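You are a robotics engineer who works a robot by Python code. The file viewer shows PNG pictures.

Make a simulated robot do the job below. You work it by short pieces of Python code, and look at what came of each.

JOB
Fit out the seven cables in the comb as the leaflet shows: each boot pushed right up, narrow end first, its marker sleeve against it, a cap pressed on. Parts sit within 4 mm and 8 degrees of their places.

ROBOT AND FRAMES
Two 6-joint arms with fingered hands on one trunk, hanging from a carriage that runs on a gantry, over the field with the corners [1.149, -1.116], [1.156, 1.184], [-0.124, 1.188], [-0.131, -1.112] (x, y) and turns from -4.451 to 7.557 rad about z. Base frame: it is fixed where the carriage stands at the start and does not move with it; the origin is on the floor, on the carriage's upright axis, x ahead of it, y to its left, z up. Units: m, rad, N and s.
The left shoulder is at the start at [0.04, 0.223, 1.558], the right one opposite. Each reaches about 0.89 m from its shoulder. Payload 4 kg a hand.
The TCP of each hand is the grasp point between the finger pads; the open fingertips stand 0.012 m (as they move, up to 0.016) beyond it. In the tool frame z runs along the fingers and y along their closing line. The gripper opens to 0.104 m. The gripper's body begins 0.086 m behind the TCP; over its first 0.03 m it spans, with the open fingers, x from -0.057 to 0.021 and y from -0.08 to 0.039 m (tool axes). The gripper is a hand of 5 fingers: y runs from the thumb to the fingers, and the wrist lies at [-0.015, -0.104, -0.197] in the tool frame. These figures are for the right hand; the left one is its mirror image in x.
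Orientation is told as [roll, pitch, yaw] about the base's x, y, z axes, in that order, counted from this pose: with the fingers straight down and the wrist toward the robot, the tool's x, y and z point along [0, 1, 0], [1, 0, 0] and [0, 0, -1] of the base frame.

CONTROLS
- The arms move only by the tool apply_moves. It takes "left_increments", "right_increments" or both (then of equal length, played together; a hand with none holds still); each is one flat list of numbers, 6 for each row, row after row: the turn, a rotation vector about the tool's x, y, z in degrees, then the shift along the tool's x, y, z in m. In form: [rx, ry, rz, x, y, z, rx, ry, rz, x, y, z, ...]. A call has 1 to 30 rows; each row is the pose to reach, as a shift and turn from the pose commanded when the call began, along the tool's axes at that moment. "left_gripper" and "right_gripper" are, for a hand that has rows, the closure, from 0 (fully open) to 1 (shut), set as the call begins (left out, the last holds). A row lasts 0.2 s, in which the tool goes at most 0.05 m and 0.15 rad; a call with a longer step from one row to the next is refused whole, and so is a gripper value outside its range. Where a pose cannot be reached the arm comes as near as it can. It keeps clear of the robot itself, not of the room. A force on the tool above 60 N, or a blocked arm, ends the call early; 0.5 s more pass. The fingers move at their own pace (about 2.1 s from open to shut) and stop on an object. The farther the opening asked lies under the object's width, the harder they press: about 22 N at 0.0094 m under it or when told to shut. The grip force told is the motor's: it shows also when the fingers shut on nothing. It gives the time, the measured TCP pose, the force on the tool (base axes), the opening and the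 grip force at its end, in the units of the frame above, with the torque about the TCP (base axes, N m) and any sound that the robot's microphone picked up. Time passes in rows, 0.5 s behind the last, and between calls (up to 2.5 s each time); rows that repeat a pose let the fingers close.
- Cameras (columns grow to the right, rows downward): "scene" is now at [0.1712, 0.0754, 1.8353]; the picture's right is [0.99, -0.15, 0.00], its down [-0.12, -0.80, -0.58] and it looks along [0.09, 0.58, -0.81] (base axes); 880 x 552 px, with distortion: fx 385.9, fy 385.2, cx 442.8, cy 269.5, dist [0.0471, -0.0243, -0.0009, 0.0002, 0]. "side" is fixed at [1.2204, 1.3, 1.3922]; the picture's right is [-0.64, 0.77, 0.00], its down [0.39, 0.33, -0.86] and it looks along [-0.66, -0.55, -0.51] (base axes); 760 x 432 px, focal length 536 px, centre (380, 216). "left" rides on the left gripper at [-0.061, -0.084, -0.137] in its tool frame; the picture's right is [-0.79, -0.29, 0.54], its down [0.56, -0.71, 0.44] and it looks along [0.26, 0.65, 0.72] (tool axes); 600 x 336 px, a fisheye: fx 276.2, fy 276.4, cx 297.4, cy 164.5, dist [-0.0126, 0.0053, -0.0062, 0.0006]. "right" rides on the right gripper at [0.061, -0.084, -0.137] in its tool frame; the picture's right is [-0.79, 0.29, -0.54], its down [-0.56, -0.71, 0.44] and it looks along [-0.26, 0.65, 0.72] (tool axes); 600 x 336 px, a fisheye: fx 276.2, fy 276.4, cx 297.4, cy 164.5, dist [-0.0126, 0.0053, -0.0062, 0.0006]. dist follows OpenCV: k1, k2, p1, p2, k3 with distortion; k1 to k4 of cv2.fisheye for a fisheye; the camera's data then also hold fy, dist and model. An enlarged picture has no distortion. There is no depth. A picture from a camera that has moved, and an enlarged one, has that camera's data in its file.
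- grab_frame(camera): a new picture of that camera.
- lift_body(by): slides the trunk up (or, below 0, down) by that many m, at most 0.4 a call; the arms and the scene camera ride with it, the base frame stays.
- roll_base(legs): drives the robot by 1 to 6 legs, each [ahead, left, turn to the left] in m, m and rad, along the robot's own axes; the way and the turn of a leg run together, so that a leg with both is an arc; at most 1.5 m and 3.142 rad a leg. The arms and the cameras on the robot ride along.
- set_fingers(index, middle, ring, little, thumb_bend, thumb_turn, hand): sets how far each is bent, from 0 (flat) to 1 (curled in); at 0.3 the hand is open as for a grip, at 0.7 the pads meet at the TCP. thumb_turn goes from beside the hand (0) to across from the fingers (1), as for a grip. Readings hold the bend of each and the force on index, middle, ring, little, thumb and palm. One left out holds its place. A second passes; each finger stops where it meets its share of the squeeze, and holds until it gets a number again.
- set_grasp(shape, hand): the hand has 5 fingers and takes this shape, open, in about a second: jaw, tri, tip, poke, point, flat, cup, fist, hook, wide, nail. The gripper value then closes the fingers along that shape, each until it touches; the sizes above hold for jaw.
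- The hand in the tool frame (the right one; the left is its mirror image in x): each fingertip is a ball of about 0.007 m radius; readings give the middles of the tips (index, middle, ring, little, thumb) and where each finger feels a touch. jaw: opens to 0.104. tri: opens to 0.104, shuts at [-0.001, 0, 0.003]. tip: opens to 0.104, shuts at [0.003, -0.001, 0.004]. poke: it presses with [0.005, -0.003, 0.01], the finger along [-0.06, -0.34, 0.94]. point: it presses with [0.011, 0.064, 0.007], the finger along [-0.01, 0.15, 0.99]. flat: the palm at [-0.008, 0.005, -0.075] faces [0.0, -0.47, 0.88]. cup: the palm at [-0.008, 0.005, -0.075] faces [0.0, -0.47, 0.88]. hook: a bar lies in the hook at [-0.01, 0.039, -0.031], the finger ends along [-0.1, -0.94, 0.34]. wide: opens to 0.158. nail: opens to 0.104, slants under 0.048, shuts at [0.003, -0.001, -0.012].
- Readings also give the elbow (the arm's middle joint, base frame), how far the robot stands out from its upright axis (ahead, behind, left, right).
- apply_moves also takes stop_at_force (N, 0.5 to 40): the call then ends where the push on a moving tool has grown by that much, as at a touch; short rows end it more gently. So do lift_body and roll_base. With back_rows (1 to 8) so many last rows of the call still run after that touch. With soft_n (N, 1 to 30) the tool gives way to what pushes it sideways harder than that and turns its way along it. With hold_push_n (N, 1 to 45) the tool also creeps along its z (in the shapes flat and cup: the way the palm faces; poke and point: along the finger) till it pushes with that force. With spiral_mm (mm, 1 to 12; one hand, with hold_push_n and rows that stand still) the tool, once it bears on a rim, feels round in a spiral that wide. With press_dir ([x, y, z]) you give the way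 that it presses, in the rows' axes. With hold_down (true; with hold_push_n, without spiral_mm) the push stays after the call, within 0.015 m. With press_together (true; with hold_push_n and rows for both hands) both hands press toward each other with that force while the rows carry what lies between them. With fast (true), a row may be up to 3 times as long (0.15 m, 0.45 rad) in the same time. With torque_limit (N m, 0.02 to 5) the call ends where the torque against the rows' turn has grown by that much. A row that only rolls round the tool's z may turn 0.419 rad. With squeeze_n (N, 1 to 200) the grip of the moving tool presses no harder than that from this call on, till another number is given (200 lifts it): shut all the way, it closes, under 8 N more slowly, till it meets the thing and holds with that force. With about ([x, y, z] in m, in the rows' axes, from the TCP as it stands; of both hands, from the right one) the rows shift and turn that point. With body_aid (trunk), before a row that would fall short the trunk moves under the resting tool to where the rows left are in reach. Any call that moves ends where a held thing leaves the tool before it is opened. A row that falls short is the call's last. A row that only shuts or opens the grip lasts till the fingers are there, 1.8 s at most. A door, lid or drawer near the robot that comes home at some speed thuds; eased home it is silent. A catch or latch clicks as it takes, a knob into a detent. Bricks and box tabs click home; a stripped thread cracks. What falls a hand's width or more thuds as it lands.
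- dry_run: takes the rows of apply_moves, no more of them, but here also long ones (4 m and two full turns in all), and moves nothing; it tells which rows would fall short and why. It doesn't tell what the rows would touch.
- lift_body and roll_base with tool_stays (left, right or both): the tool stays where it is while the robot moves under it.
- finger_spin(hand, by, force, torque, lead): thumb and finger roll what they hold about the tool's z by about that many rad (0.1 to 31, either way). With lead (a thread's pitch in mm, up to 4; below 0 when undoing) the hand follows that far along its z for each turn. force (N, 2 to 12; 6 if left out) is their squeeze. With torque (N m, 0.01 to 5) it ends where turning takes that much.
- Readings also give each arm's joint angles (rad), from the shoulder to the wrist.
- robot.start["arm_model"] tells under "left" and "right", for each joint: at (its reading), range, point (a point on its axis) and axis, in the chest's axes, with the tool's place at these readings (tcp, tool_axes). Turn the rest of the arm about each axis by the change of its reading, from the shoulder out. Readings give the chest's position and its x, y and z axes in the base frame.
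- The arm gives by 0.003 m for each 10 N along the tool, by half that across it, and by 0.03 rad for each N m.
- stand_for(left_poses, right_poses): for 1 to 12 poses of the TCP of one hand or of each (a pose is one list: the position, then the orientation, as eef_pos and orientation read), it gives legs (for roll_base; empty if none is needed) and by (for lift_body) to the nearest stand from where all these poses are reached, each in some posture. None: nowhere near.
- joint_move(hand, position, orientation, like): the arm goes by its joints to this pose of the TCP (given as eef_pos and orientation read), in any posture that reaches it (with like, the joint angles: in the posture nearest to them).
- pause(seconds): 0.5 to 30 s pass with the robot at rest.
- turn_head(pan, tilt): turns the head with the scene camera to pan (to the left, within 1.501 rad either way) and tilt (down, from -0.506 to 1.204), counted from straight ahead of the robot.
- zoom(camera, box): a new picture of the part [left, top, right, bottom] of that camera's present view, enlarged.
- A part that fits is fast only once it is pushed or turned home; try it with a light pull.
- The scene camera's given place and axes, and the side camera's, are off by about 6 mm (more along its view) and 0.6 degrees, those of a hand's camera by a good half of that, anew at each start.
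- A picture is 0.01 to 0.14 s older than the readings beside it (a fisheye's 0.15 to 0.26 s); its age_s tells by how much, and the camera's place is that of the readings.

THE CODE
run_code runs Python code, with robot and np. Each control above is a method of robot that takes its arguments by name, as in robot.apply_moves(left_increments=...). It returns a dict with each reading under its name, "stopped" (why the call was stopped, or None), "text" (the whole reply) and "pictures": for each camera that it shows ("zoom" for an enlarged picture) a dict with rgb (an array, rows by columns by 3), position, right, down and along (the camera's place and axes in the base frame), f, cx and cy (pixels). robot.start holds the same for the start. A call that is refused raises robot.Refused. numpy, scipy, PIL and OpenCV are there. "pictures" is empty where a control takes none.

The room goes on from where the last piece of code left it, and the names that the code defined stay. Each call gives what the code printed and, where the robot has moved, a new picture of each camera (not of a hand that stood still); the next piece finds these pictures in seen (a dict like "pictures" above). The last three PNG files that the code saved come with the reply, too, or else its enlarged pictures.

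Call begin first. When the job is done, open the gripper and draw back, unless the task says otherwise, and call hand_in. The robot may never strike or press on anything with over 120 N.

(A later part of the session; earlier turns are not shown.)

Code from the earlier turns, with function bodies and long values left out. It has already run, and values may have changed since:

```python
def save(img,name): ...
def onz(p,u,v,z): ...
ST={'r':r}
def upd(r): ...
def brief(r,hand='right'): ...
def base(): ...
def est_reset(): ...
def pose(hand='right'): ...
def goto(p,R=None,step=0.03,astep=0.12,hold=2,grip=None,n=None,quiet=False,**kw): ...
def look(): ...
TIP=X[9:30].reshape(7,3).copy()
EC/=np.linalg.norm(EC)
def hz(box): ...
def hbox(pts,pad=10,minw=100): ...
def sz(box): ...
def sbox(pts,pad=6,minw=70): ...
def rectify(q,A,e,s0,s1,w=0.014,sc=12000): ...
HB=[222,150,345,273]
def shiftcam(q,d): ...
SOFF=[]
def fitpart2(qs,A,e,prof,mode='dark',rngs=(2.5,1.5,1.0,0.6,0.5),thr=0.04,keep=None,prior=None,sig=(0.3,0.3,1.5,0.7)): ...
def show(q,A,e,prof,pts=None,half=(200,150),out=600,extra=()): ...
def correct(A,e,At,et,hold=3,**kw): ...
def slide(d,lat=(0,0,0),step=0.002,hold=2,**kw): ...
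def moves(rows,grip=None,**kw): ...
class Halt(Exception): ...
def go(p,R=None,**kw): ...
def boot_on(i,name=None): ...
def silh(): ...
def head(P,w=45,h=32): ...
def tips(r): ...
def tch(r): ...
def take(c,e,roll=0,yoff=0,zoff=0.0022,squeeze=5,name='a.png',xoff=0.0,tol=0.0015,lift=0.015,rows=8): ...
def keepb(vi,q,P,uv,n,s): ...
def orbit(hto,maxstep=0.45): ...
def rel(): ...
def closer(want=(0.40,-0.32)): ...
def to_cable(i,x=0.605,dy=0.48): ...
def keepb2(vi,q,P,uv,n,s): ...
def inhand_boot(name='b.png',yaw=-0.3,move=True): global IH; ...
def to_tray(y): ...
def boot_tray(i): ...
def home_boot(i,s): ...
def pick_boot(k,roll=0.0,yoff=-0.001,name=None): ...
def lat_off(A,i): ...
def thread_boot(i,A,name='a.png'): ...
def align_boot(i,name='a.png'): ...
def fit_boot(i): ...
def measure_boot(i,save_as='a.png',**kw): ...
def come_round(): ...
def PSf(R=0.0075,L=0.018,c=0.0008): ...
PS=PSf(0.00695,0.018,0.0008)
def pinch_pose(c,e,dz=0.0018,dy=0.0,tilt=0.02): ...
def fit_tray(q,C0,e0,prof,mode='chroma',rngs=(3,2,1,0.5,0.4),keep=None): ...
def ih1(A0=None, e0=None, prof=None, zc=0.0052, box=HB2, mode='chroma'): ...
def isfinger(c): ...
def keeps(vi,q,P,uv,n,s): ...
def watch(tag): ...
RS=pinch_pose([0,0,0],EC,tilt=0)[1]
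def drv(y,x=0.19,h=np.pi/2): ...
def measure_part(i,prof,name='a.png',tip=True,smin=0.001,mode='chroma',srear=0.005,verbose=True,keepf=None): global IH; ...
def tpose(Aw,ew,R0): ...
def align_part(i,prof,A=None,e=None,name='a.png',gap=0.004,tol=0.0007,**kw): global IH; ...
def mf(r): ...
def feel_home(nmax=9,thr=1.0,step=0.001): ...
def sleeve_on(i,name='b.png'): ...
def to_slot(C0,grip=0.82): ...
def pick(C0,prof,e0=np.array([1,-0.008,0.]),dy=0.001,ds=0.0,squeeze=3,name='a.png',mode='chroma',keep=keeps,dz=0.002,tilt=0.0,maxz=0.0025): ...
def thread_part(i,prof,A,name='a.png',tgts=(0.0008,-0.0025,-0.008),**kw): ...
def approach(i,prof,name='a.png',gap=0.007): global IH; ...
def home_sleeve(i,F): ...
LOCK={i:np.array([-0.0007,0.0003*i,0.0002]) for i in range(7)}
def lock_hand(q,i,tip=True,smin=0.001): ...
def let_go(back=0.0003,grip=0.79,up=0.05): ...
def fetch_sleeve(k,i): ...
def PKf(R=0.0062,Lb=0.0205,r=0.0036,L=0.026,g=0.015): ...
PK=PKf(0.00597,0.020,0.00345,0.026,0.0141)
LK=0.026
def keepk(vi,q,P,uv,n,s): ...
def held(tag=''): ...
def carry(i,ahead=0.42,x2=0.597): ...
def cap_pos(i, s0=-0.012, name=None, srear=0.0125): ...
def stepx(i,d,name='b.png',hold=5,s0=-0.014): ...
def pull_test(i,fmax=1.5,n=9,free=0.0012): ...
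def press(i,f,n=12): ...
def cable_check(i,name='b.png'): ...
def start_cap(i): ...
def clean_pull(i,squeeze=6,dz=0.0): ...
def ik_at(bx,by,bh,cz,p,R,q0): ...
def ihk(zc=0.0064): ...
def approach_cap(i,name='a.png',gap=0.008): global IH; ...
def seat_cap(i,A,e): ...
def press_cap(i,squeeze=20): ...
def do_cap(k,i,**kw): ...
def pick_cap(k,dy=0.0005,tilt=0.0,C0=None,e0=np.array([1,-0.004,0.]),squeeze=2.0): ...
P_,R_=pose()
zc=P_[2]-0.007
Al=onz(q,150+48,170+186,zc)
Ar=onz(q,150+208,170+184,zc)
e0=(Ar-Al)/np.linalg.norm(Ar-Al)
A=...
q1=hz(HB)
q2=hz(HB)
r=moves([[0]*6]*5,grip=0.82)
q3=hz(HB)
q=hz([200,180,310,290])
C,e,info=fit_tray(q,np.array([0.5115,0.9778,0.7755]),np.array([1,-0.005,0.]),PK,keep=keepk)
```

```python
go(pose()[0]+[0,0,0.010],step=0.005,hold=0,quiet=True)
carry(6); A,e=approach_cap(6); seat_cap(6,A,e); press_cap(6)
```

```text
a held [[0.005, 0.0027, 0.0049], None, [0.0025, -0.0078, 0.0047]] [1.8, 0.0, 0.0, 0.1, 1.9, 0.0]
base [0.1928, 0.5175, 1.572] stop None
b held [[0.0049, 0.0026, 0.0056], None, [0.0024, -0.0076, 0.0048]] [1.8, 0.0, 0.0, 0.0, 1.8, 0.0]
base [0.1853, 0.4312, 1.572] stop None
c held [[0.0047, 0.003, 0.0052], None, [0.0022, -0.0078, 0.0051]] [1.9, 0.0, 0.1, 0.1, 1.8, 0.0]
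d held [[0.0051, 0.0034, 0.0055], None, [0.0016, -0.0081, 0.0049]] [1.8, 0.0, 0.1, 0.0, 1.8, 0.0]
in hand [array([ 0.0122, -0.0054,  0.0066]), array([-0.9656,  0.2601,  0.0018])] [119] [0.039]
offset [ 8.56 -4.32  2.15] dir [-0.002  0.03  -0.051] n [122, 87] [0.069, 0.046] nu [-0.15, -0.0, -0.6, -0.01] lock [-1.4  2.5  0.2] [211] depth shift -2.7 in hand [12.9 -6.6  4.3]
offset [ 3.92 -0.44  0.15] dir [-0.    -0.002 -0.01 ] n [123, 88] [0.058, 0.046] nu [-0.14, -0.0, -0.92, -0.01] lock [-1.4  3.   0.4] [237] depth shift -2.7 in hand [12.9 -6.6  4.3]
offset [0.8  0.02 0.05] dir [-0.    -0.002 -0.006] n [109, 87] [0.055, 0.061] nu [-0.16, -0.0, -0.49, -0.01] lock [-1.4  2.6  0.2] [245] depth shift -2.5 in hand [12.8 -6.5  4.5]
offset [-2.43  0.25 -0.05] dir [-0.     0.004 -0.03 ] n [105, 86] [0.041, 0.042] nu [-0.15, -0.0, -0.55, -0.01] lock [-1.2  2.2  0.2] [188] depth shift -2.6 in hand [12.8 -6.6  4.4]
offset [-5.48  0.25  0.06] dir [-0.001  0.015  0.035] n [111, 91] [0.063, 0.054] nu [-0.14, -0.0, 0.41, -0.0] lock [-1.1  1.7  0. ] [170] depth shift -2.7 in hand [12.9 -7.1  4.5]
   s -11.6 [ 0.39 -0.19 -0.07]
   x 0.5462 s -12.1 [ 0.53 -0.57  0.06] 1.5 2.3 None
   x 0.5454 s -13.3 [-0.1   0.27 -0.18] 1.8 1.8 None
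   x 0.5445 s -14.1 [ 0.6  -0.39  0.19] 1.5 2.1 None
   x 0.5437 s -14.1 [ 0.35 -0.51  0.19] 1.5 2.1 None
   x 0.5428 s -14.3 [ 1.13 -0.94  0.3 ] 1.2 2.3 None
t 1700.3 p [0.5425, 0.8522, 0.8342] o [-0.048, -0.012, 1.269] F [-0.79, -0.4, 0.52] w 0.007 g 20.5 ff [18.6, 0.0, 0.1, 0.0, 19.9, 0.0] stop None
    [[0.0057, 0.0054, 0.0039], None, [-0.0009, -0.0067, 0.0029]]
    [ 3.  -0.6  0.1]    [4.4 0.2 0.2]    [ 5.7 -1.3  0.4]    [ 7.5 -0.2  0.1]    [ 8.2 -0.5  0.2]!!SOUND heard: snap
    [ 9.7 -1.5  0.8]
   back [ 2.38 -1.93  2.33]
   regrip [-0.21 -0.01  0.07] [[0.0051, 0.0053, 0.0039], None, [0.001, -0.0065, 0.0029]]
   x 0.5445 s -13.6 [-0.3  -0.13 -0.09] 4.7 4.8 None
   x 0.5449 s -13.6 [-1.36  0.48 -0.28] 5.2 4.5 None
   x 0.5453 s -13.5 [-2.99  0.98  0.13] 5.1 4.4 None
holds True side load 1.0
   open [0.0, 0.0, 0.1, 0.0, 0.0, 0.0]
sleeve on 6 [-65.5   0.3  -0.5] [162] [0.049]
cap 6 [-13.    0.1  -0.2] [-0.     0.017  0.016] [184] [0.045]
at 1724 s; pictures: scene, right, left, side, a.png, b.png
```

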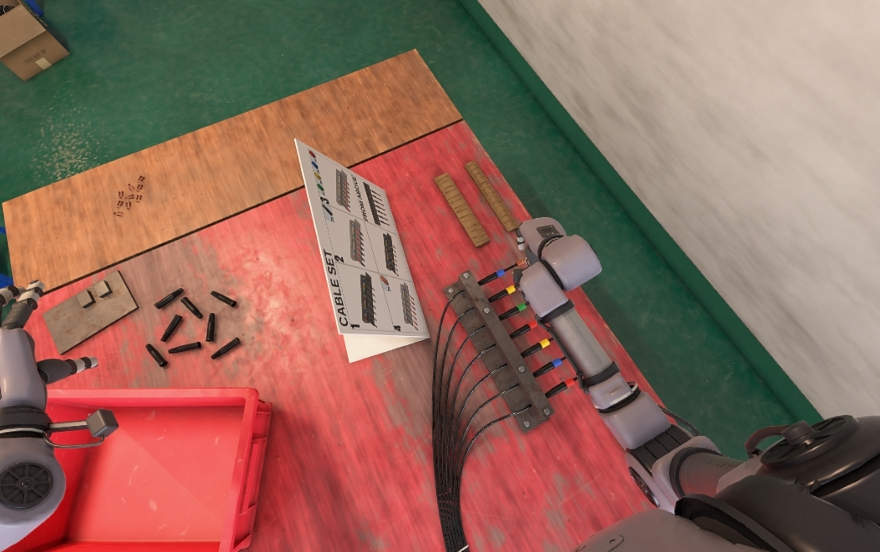

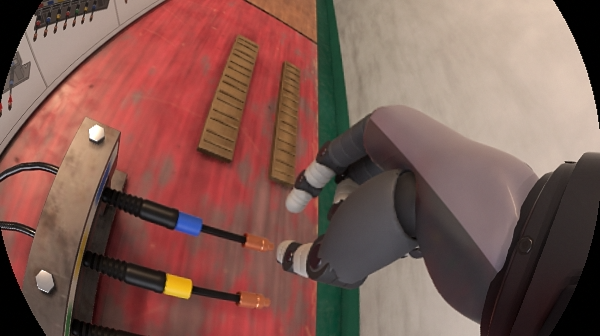

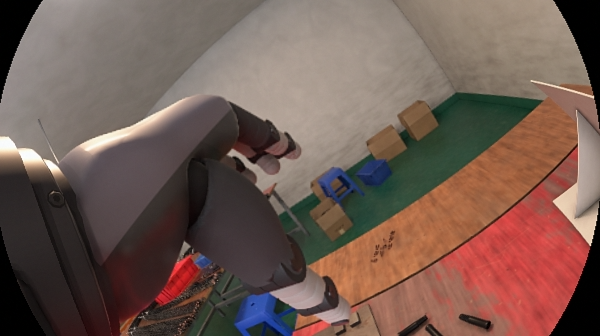

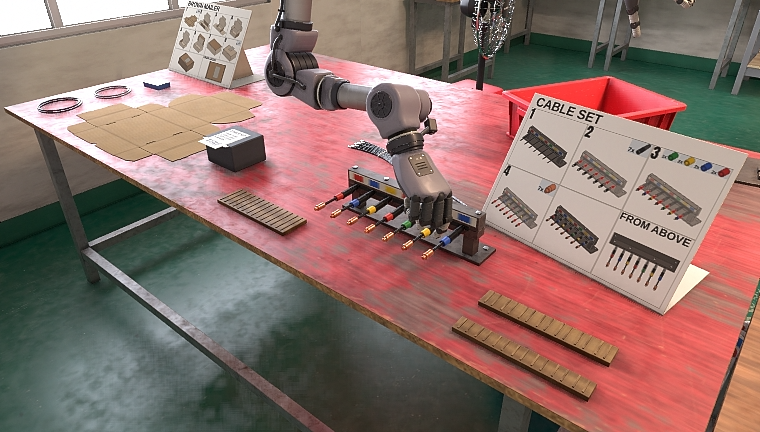

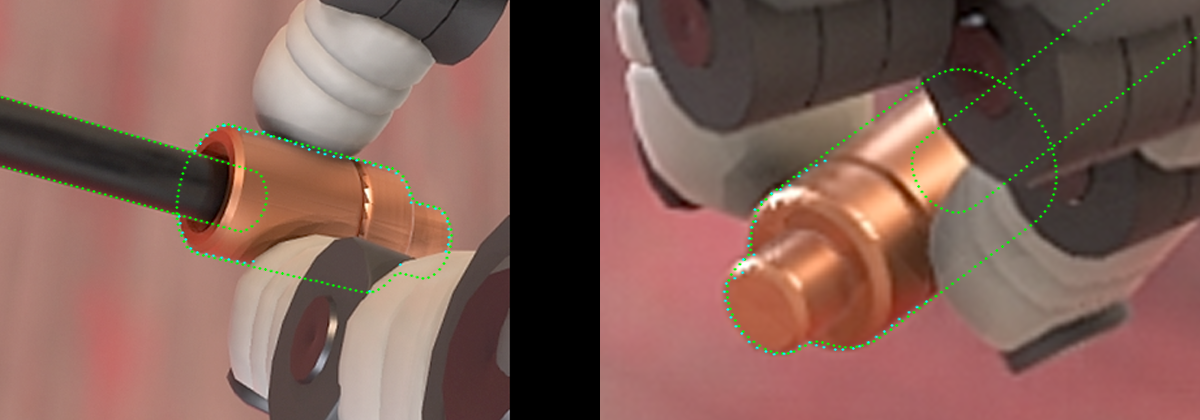

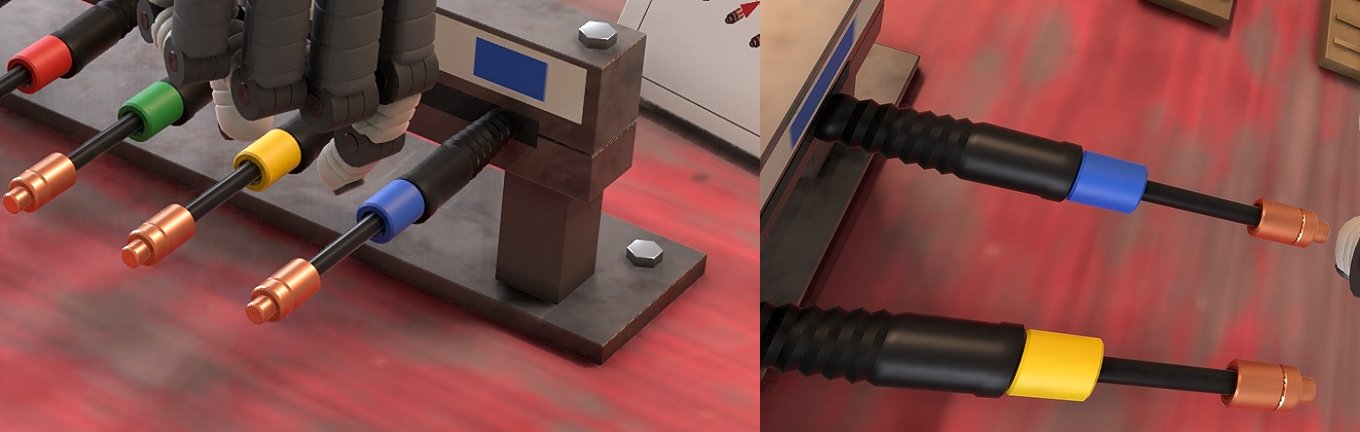

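```python
def retest(i):
    p=pose()[0]; go([0.548,p[1],0.89],RS,hold=0,quiet=True,grip=0.78)
    yb=TIP[i][1]-0.42
    if abs(yb-base()[1])>0.06: drv(yb)
    C0=TIP[i]+LOCK[i]*[0,1,0]+EC*(-0.001); P,R=pinch_pose(C0+EC*-0.002,EC,dz=0.0,tilt=0.0)
    go(P+[0,0,0.05],R,hold=2,quiet=True); look(); go(P+[0,0,0.029],R,hold=3,quiet=True)
    q=hz(HB); C,e,info=fit_tray(q,C0,EC,PK,keep=keepk,rngs=(2,1,0.5,0.4)); print('found',np.round((C-C0)*1e3,1),info['n'],info['med'])
    save(show(q,C-e*LK/2,e,PK,fitpart2.pts[0],half=(150,120),out=500),'a.png')
    if info['med'][0]>0.07 or np.linalg.norm(C-C0)>0.003: raise Halt('fit')
    P,R=pinch_pose(C+EC*-0.002,EC,dz=0.0,tilt=0.0)
    r=go(P,R,step=0.003,hold=3,stop_at_force=5)
    r=moves([[0]*6]*11,grip=1.0,squeeze_n=7); print('   grip',mf(r),tch(r))
    s0=cap_pos(i,-0.014)
    for k in range(8):
        F=mf(ST['r']); lat=np.clip(np.where(np.abs(F)>0.5,F,0)*0.0005,-0.0006,0.0006)*[0,1,1]
        r=slide(-0.0007 if F[0]>-2.3 else 0.0,lat=lat,step=0.001,hold=6,quiet=True); F=mf(r); s=cap_pos(i,-0.014,'b.png'); print('   moved %.1f'%((s-s0)*1e3),F)
        if s-s0>0.001: raise Halt('cap loose')
        if F[0]<-2.2 and np.linalg.norm(F[1:])<0.8: break
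    slide(-F[0]*0.0007,step=0.001,hold=3); let_go(back=0)
retest(1); retest(0)
```

```text
base [0.1914, 0.2089, 1.572] stop None
found [-0.9  1.1 -0. ] [121] [0.026]
t 1731.1 p [0.5448, 0.6242, 0.8346] o [0.004, -0.001, 1.308] F [-0.09, -0.02, 0.12] w 0.0246 g 0.1 ff [0.0, 0.0, 0.0, 0.0, 0.1, 0.1] stop None
   grip [-0.37  0.    0.14] [[0.0051, 0.0049, 0.003], None, [0.0011, -0.0068, 0.0028]]
   moved 0.0 [-1.64 -0.91  0.14]
   moved 0.0 [-2.39 -0.35  0.03]
t 1738.2 p [0.5449, 0.6242, 0.8345] o [0.004, -0.001, 1.308] F [-0.6, -0.16, 0.98] w 0.0077 g 7.3 ff [6.0, 0.0, 0.1, 0.0, 6.1, 0.0] stop None
   open [0.0, 0.0, 0.1, 0.1, 0.0, 0.1]
found [-0.4  0.2 -0. ] [111] [0.017]
t 1748.2 p [0.5451, 0.5772, 0.8337] o [0.002, -0.003, 1.318] F [-0.03, 0.0, -0.08] w 0.0216 g 0.1 ff [0.0, 0.0, 0.0, 0.1, 0.0, 0.0] stop None
   grip [-0.23  1.33  0.24] [[0.0048, 0.0049, 0.0053], None, [0.0015, -0.0057, 0.004]]
   moved -0.0 [-0.83  0.79  0.13]
   moved -0.0 [-1.98 -0.42  0.52]
   moved -0.0 [-2.71 -0.69  0.8 ]
   moved -0.0 [-3.21 -0.34  0.53]
t 1758.7 p [0.5456, 0.5804, 0.8338] o [0.002, -0.003, 1.318] F [-0.75, 0.3, -0.27] w 0.0061 g 7.5 ff [6.6, 0.0, 0.0, 0.0, 6.4, 0.0] stop None
   open [0.0, 0.0, 0.1, 0.0, 0.0, 0.0]
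at 1763 s; pictures: scene, right, left, side, a.png, b.png
```

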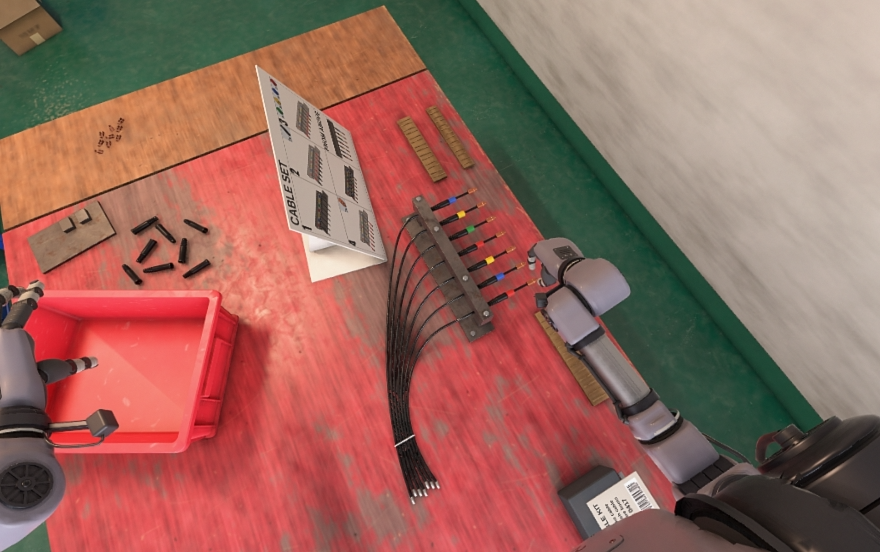

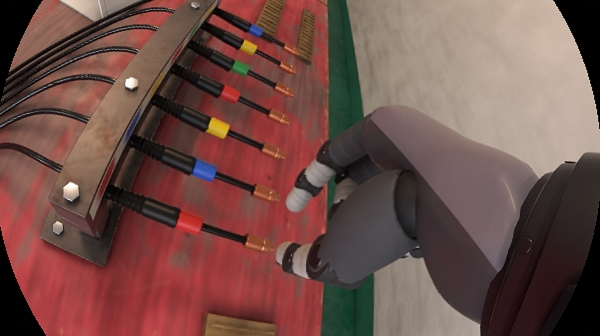

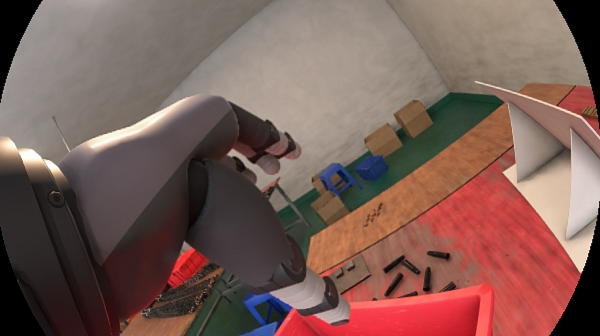

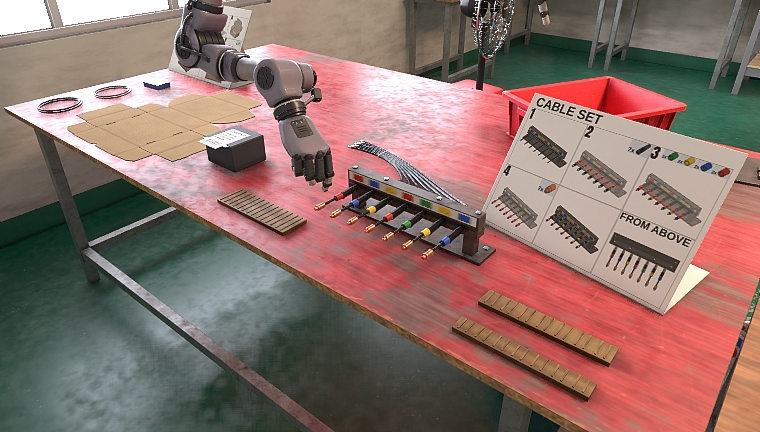

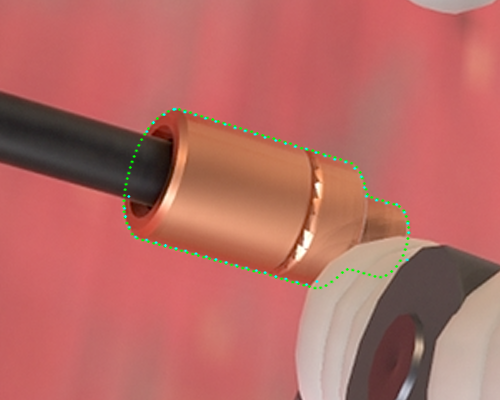

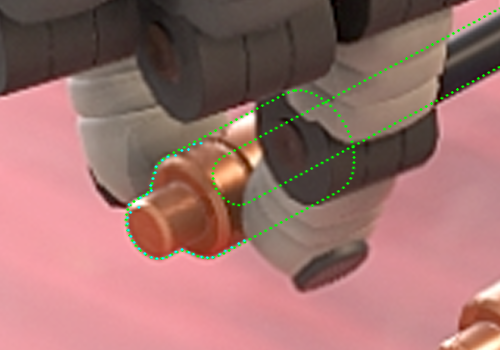

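```python
rowsA=[]
for i in range(7):
    yb=TIP[i][1]-0.40
    if abs(yb-base()[1])>0.09: drv(yb+0.06)
    go([0.556,TIP[i][1]+0.01,0.875],RS,hold=3,quiet=True); look()
    T=TIP[i]+LOCK[i]*[0,1,0]
    q=hz(hbox([T-EC*0.128,T+EC*0.015],pad=8)); im=rectify(q,T,EC,-0.13,0.016,w=0.0105,sc=7000)
    im=(255*(im/255.)**0.6).astype(np.uint8); rowsA.append(im)
save(np.vstack(rowsA),'a.png')
for i in range(7):
    sleeve_on(i,None); boot_on(i); s=cap_pos(i,-0.014,srear=0.03); print('   cap',np.round((cap_pos.A-TIP[i])*1e3,1),np.round(cap_pos.e-EC,3))
```

```text
base [0.1935, 0.3787, 1.566] stop None
sleeve on 0 [-66.9   0.4  -1.1] [145] [0.081]
boot on 0 [-122.0456    0.598    -0.5017] [ 0.9994 -0.0051 -0.0353] [0.065]
   cap [-13.4   0.1  -0.3] [-0.     0.025  0.014]
sleeve on 1 [-66.3   0.3  -0.8] [148] [0.063]
Traceback (most recent call last):
  File "code153", line 11, in <module>
    sleeve_on(i,None); boot_on(i); s=cap_pos(i,-0.014,srear=0.03); print('   cap',np.round((cap_pos.A-TIP[i])*1e3,1),np.round(cap_pos.e-EC,3))
    ~~~~~~~~~^^^^^^^^
  File "code108", line 9, in sleeve_on
    qh=hz(hbox([T-EC*0.125,T-EC*0.03],minw=100))
  File "code19", line 4, in hz
    z=zoom('right',box); est_cam(z); return mkcam(z,pose(),HE)
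  File "code13", line 8, in zoom
    def zoom(cam,box): return robot.zoom(camera=cam,box=[float(b) for b in box])['pictures']['zoom']
                              ~~~~~~~~~~^^^^^^^^^^^^^^^^^^^^^^^^^^^^^^^^^^^^^^^^
Refused: 444.137362636332 is not a number from 0 to 336
at 1774 s; pictures: scene, right, left, side, a.png
```

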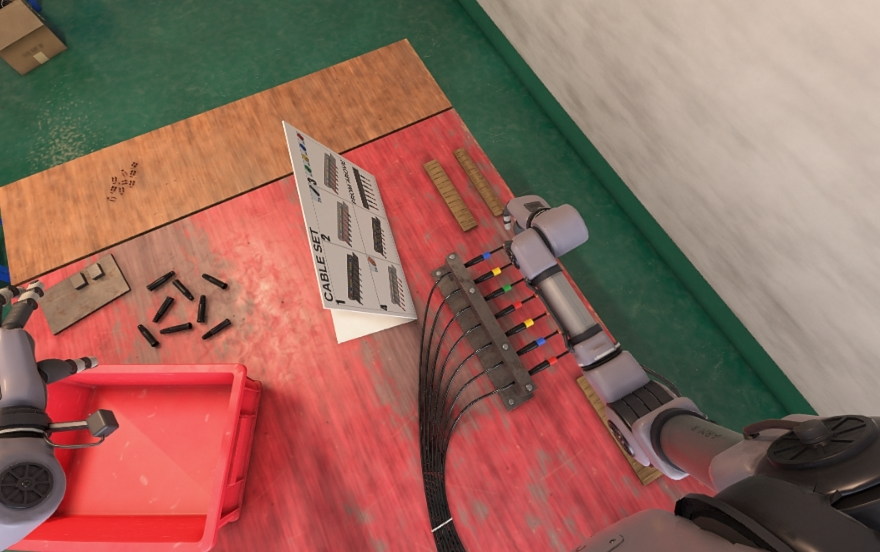

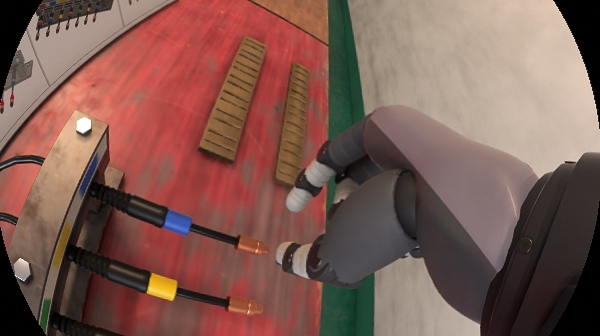

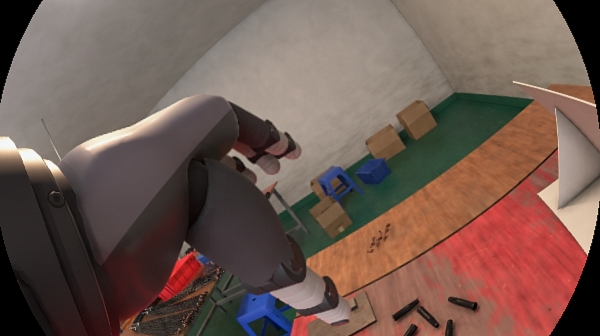

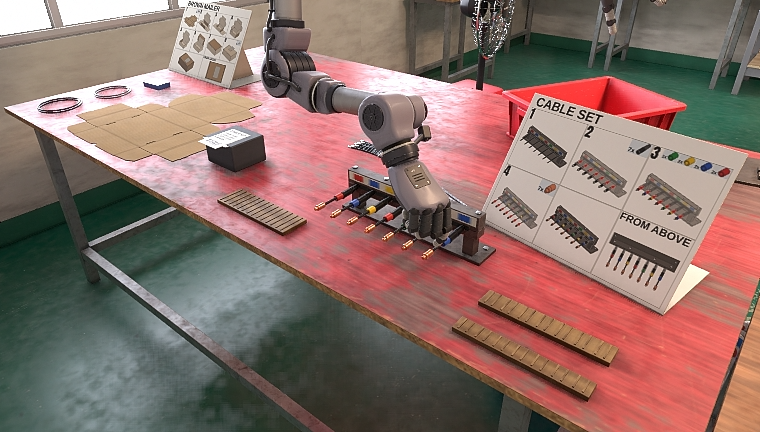

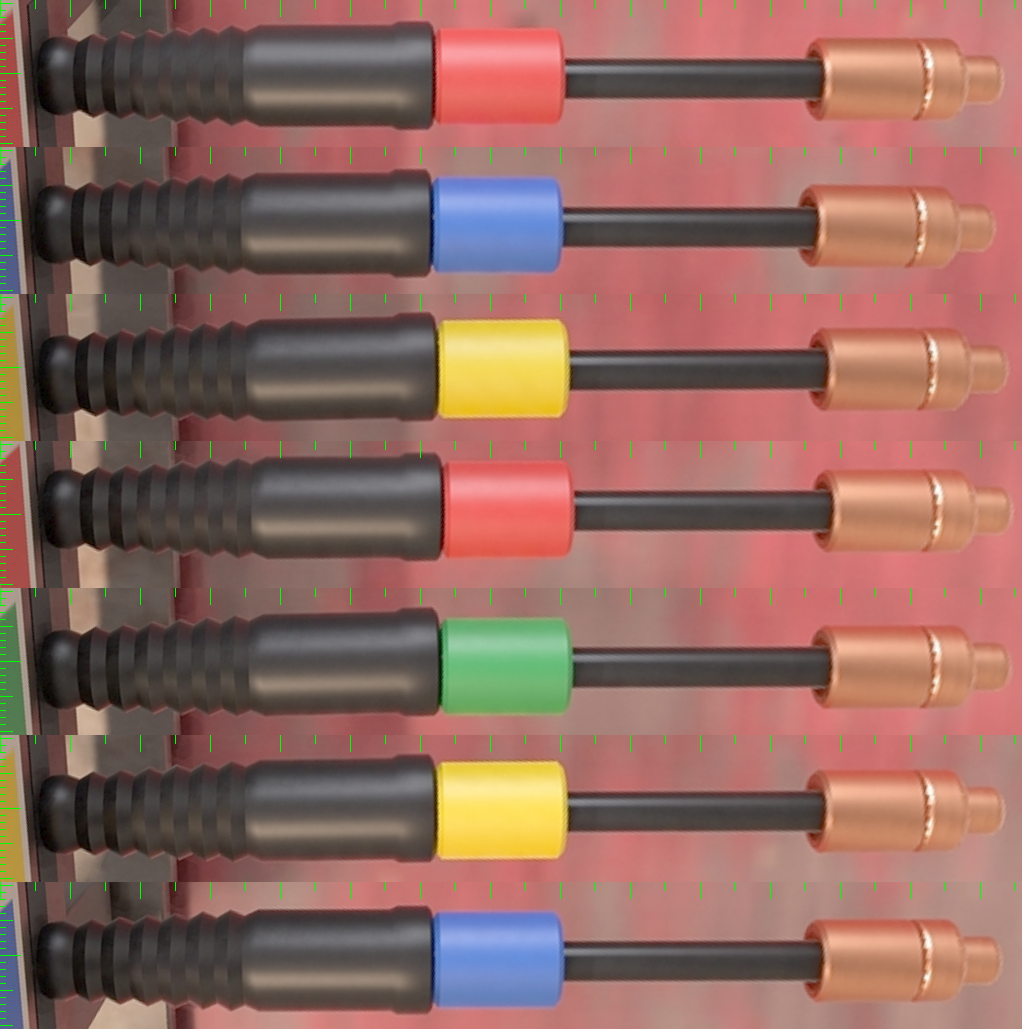

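```python
go([0.58,0.80,0.97],RS,hold=0,quiet=True)
r=upd(robot.set_grasp(shape='jaw',hand='right')); r=moves([[0]*6]*3,grip=0.0)
go([0.56,0.72,1.06],RS,hold=1)
drv(0.05); r=upd(robot.lift_body(by=0.10)); est_reset(); brief(r)
r=upd(robot.pause(seconds=3.0))
now=robot.grab_frame(camera='side')['pictures']['side']['rgb']; st=robot.start['pictures']['side']['rgb']
save(np.vstack([st,now]),'a.png')
save(np.vstack([sz([305,160,500,270])['rgb'],sz([605,225,685,295])['rgb']]),'b.png')
for i in range(7):
    T=TIP[i]; qs=shiftcam(sz(sbox([T-EC*0.125,T+EC*0.005],minw=70)),SOFF[i]); A0=T-EC*0.0667+[0,0,-0.0006]
    A,e,info=fitpart2([qs],A0,EC,PS,mode='chroma',rngs=(3,2,1,0.5),sig=(0.1,0.01,0.1,0.1),prior=lambda A,e:np.r_[(A-A0)/[0.01,0.0003,0.001],(e-EC)/[1,0.01,0.05]])
    boot_on(i); s=cap_pos(i,-0.014,srear=0.03); print('   sleeve',np.round((A-T)*1e3,1),'cap',np.round((cap_pos.A-T)*1e3,1),np.round(cap_pos.e-EC,3))
print(r['right_gripper_width'],r['left_gripper_width'])
```

```text
t 1779.0 p [0.5611, 0.7182, 1.0615] o [0.0, -0.002, 1.315] F [0.3, -1.1, -0.3] w 0.0985 g 0.1 ff [0.0, 0.0, 0.0, 0.0, 0.1, 0.0] stop None
base [0.1927, 0.0473, 1.572] stop None
t 1783.2 p [0.5586, 0.3881, 1.1596] o [0.0, -0.002, 1.317] F [0.0, -0.7, -0.1] w 0.0985 g 0.1 ff [0.0, 0.0, 0.0, 0.0, 0.0, 0.0] stop None
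boot on 0 [-122.0961    0.5998   -0.5754] [ 0.9994 -0.005  -0.0336] [0.054]
   sleeve [-66.7   0.3  -0.9] cap [-13.4   0.1  -0.3] [-0.     0.025  0.015]
boot on 1 [-121.6765    0.5865   -0.004 ] [ 0.9979 -0.005  -0.0646] [0.204]
   sleeve [-66.3   0.3  -0.8] cap [-13.5   0.1  -0.3] [-0.     0.033 -0.006]
boot on 2 [-121.6224    0.6016   -0.4406] [ 0.9992 -0.0054 -0.0408] [0.052]
   sleeve [-66.2   0.3  -0.8] cap [-13.2   0.1  -0.3] [-0.     0.024  0.014]
boot on 3 [-121.401     0.5869    0.0639] [ 0.9986 -0.0047 -0.0533] [0.073]
   sleeve [-66.4   0.3  -1.1] cap [-13.4   0.1  -0.6] [-0.     0.022  0.012]
boot on 4 [-121.1117    0.5879    0.1516] [ 0.9985 -0.0047 -0.0547] [0.062]
   sleeve [-66.    0.3  -0.9] cap [-13.4   0.1  -0.4] [-0.     0.023  0.011]
boot on 5 [-121.0258    0.5877   -0.0852] [ 0.999  -0.0041 -0.0444] [0.046]
   sleeve [-66.    0.3  -0.8] cap [-13.3   0.1  -0.3] [-0.     0.022  0.013]
boot on 6 [-121.3982    0.5848    0.3841] [ 0.9987 -0.0054 -0.0501] [0.086]
   sleeve [-65.5   0.3  -0.5] cap [-13.    0.1  -0.2] [-0.     0.018  0.016]
0.0985 0.1035
at 1786 s; pictures: scene, right, left, side, a.png, b.png
```

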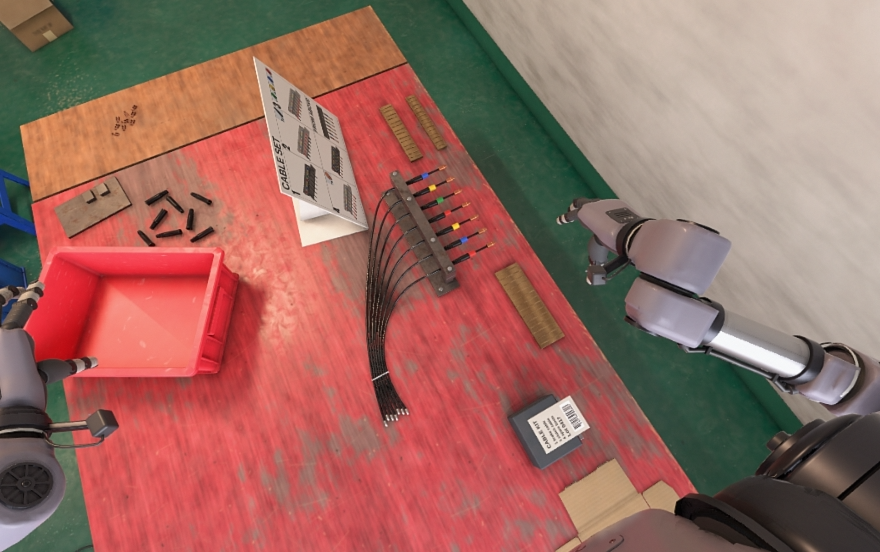

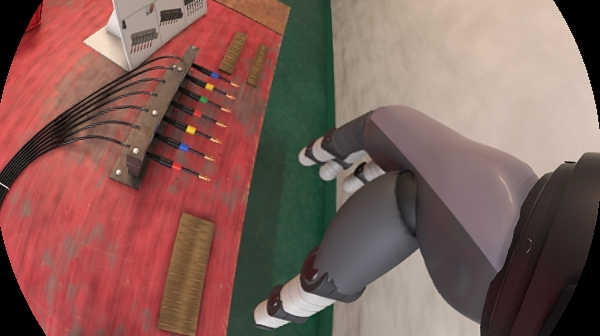

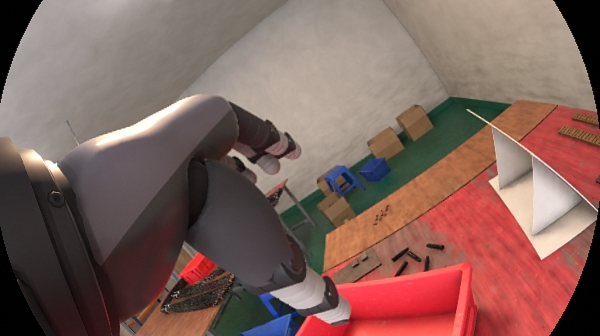

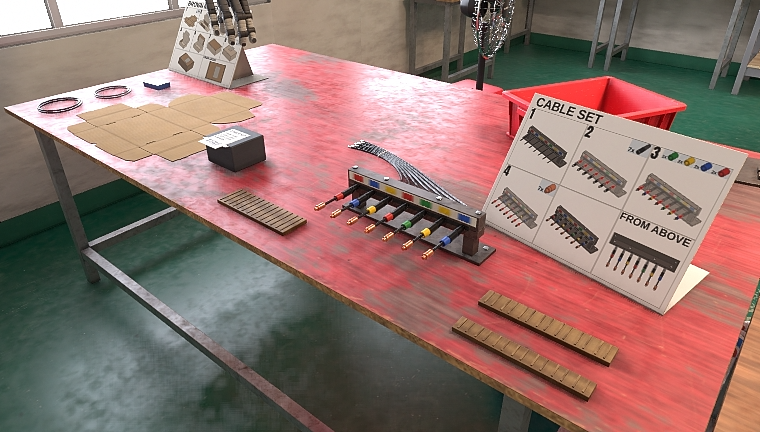

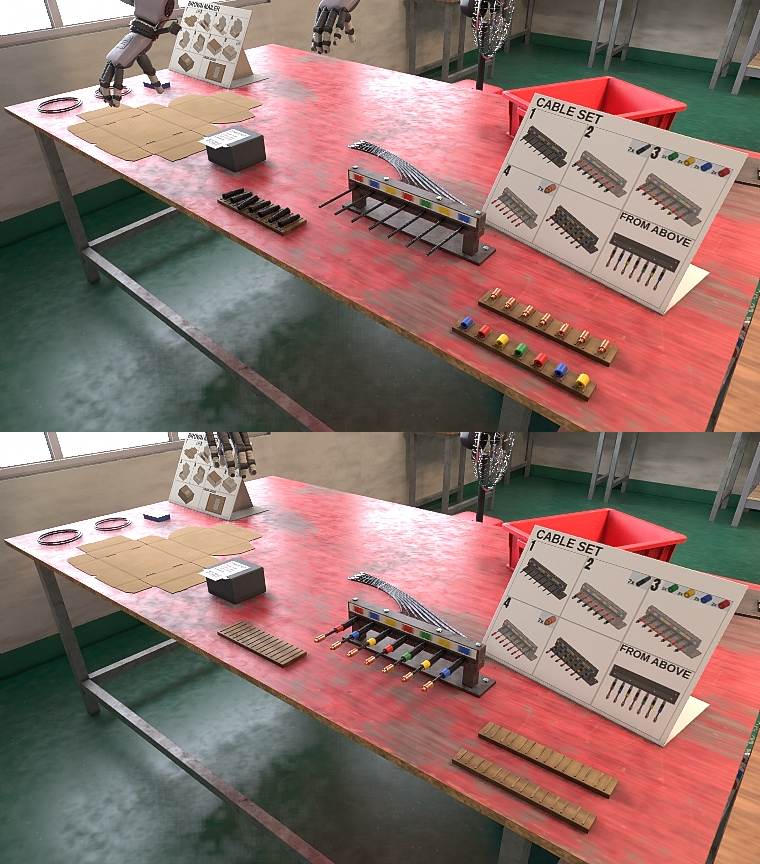

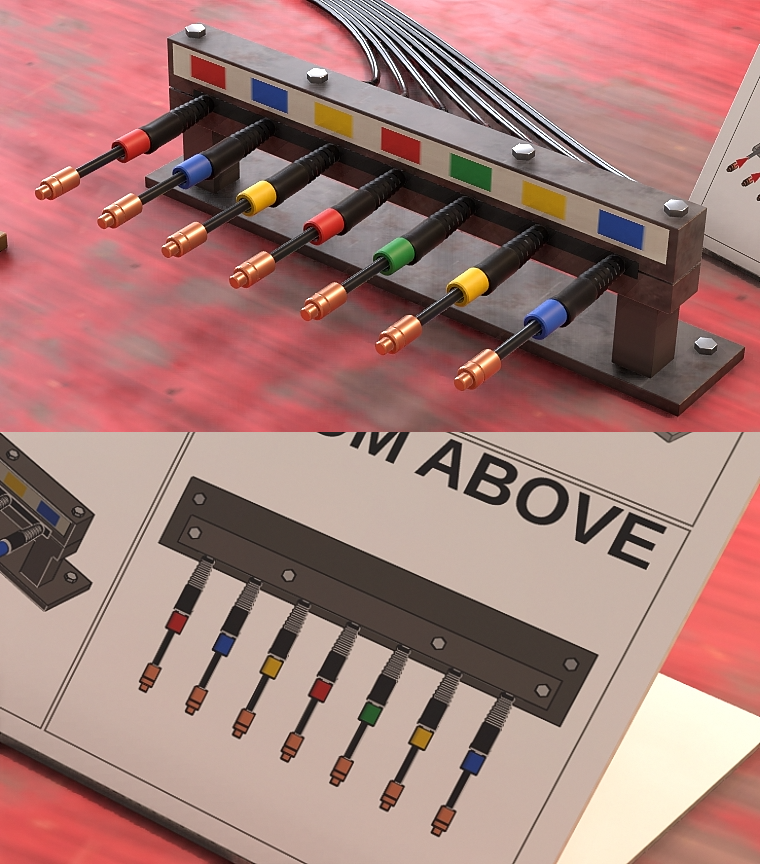

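Request:
hand_in()

```text
Handed in.
```

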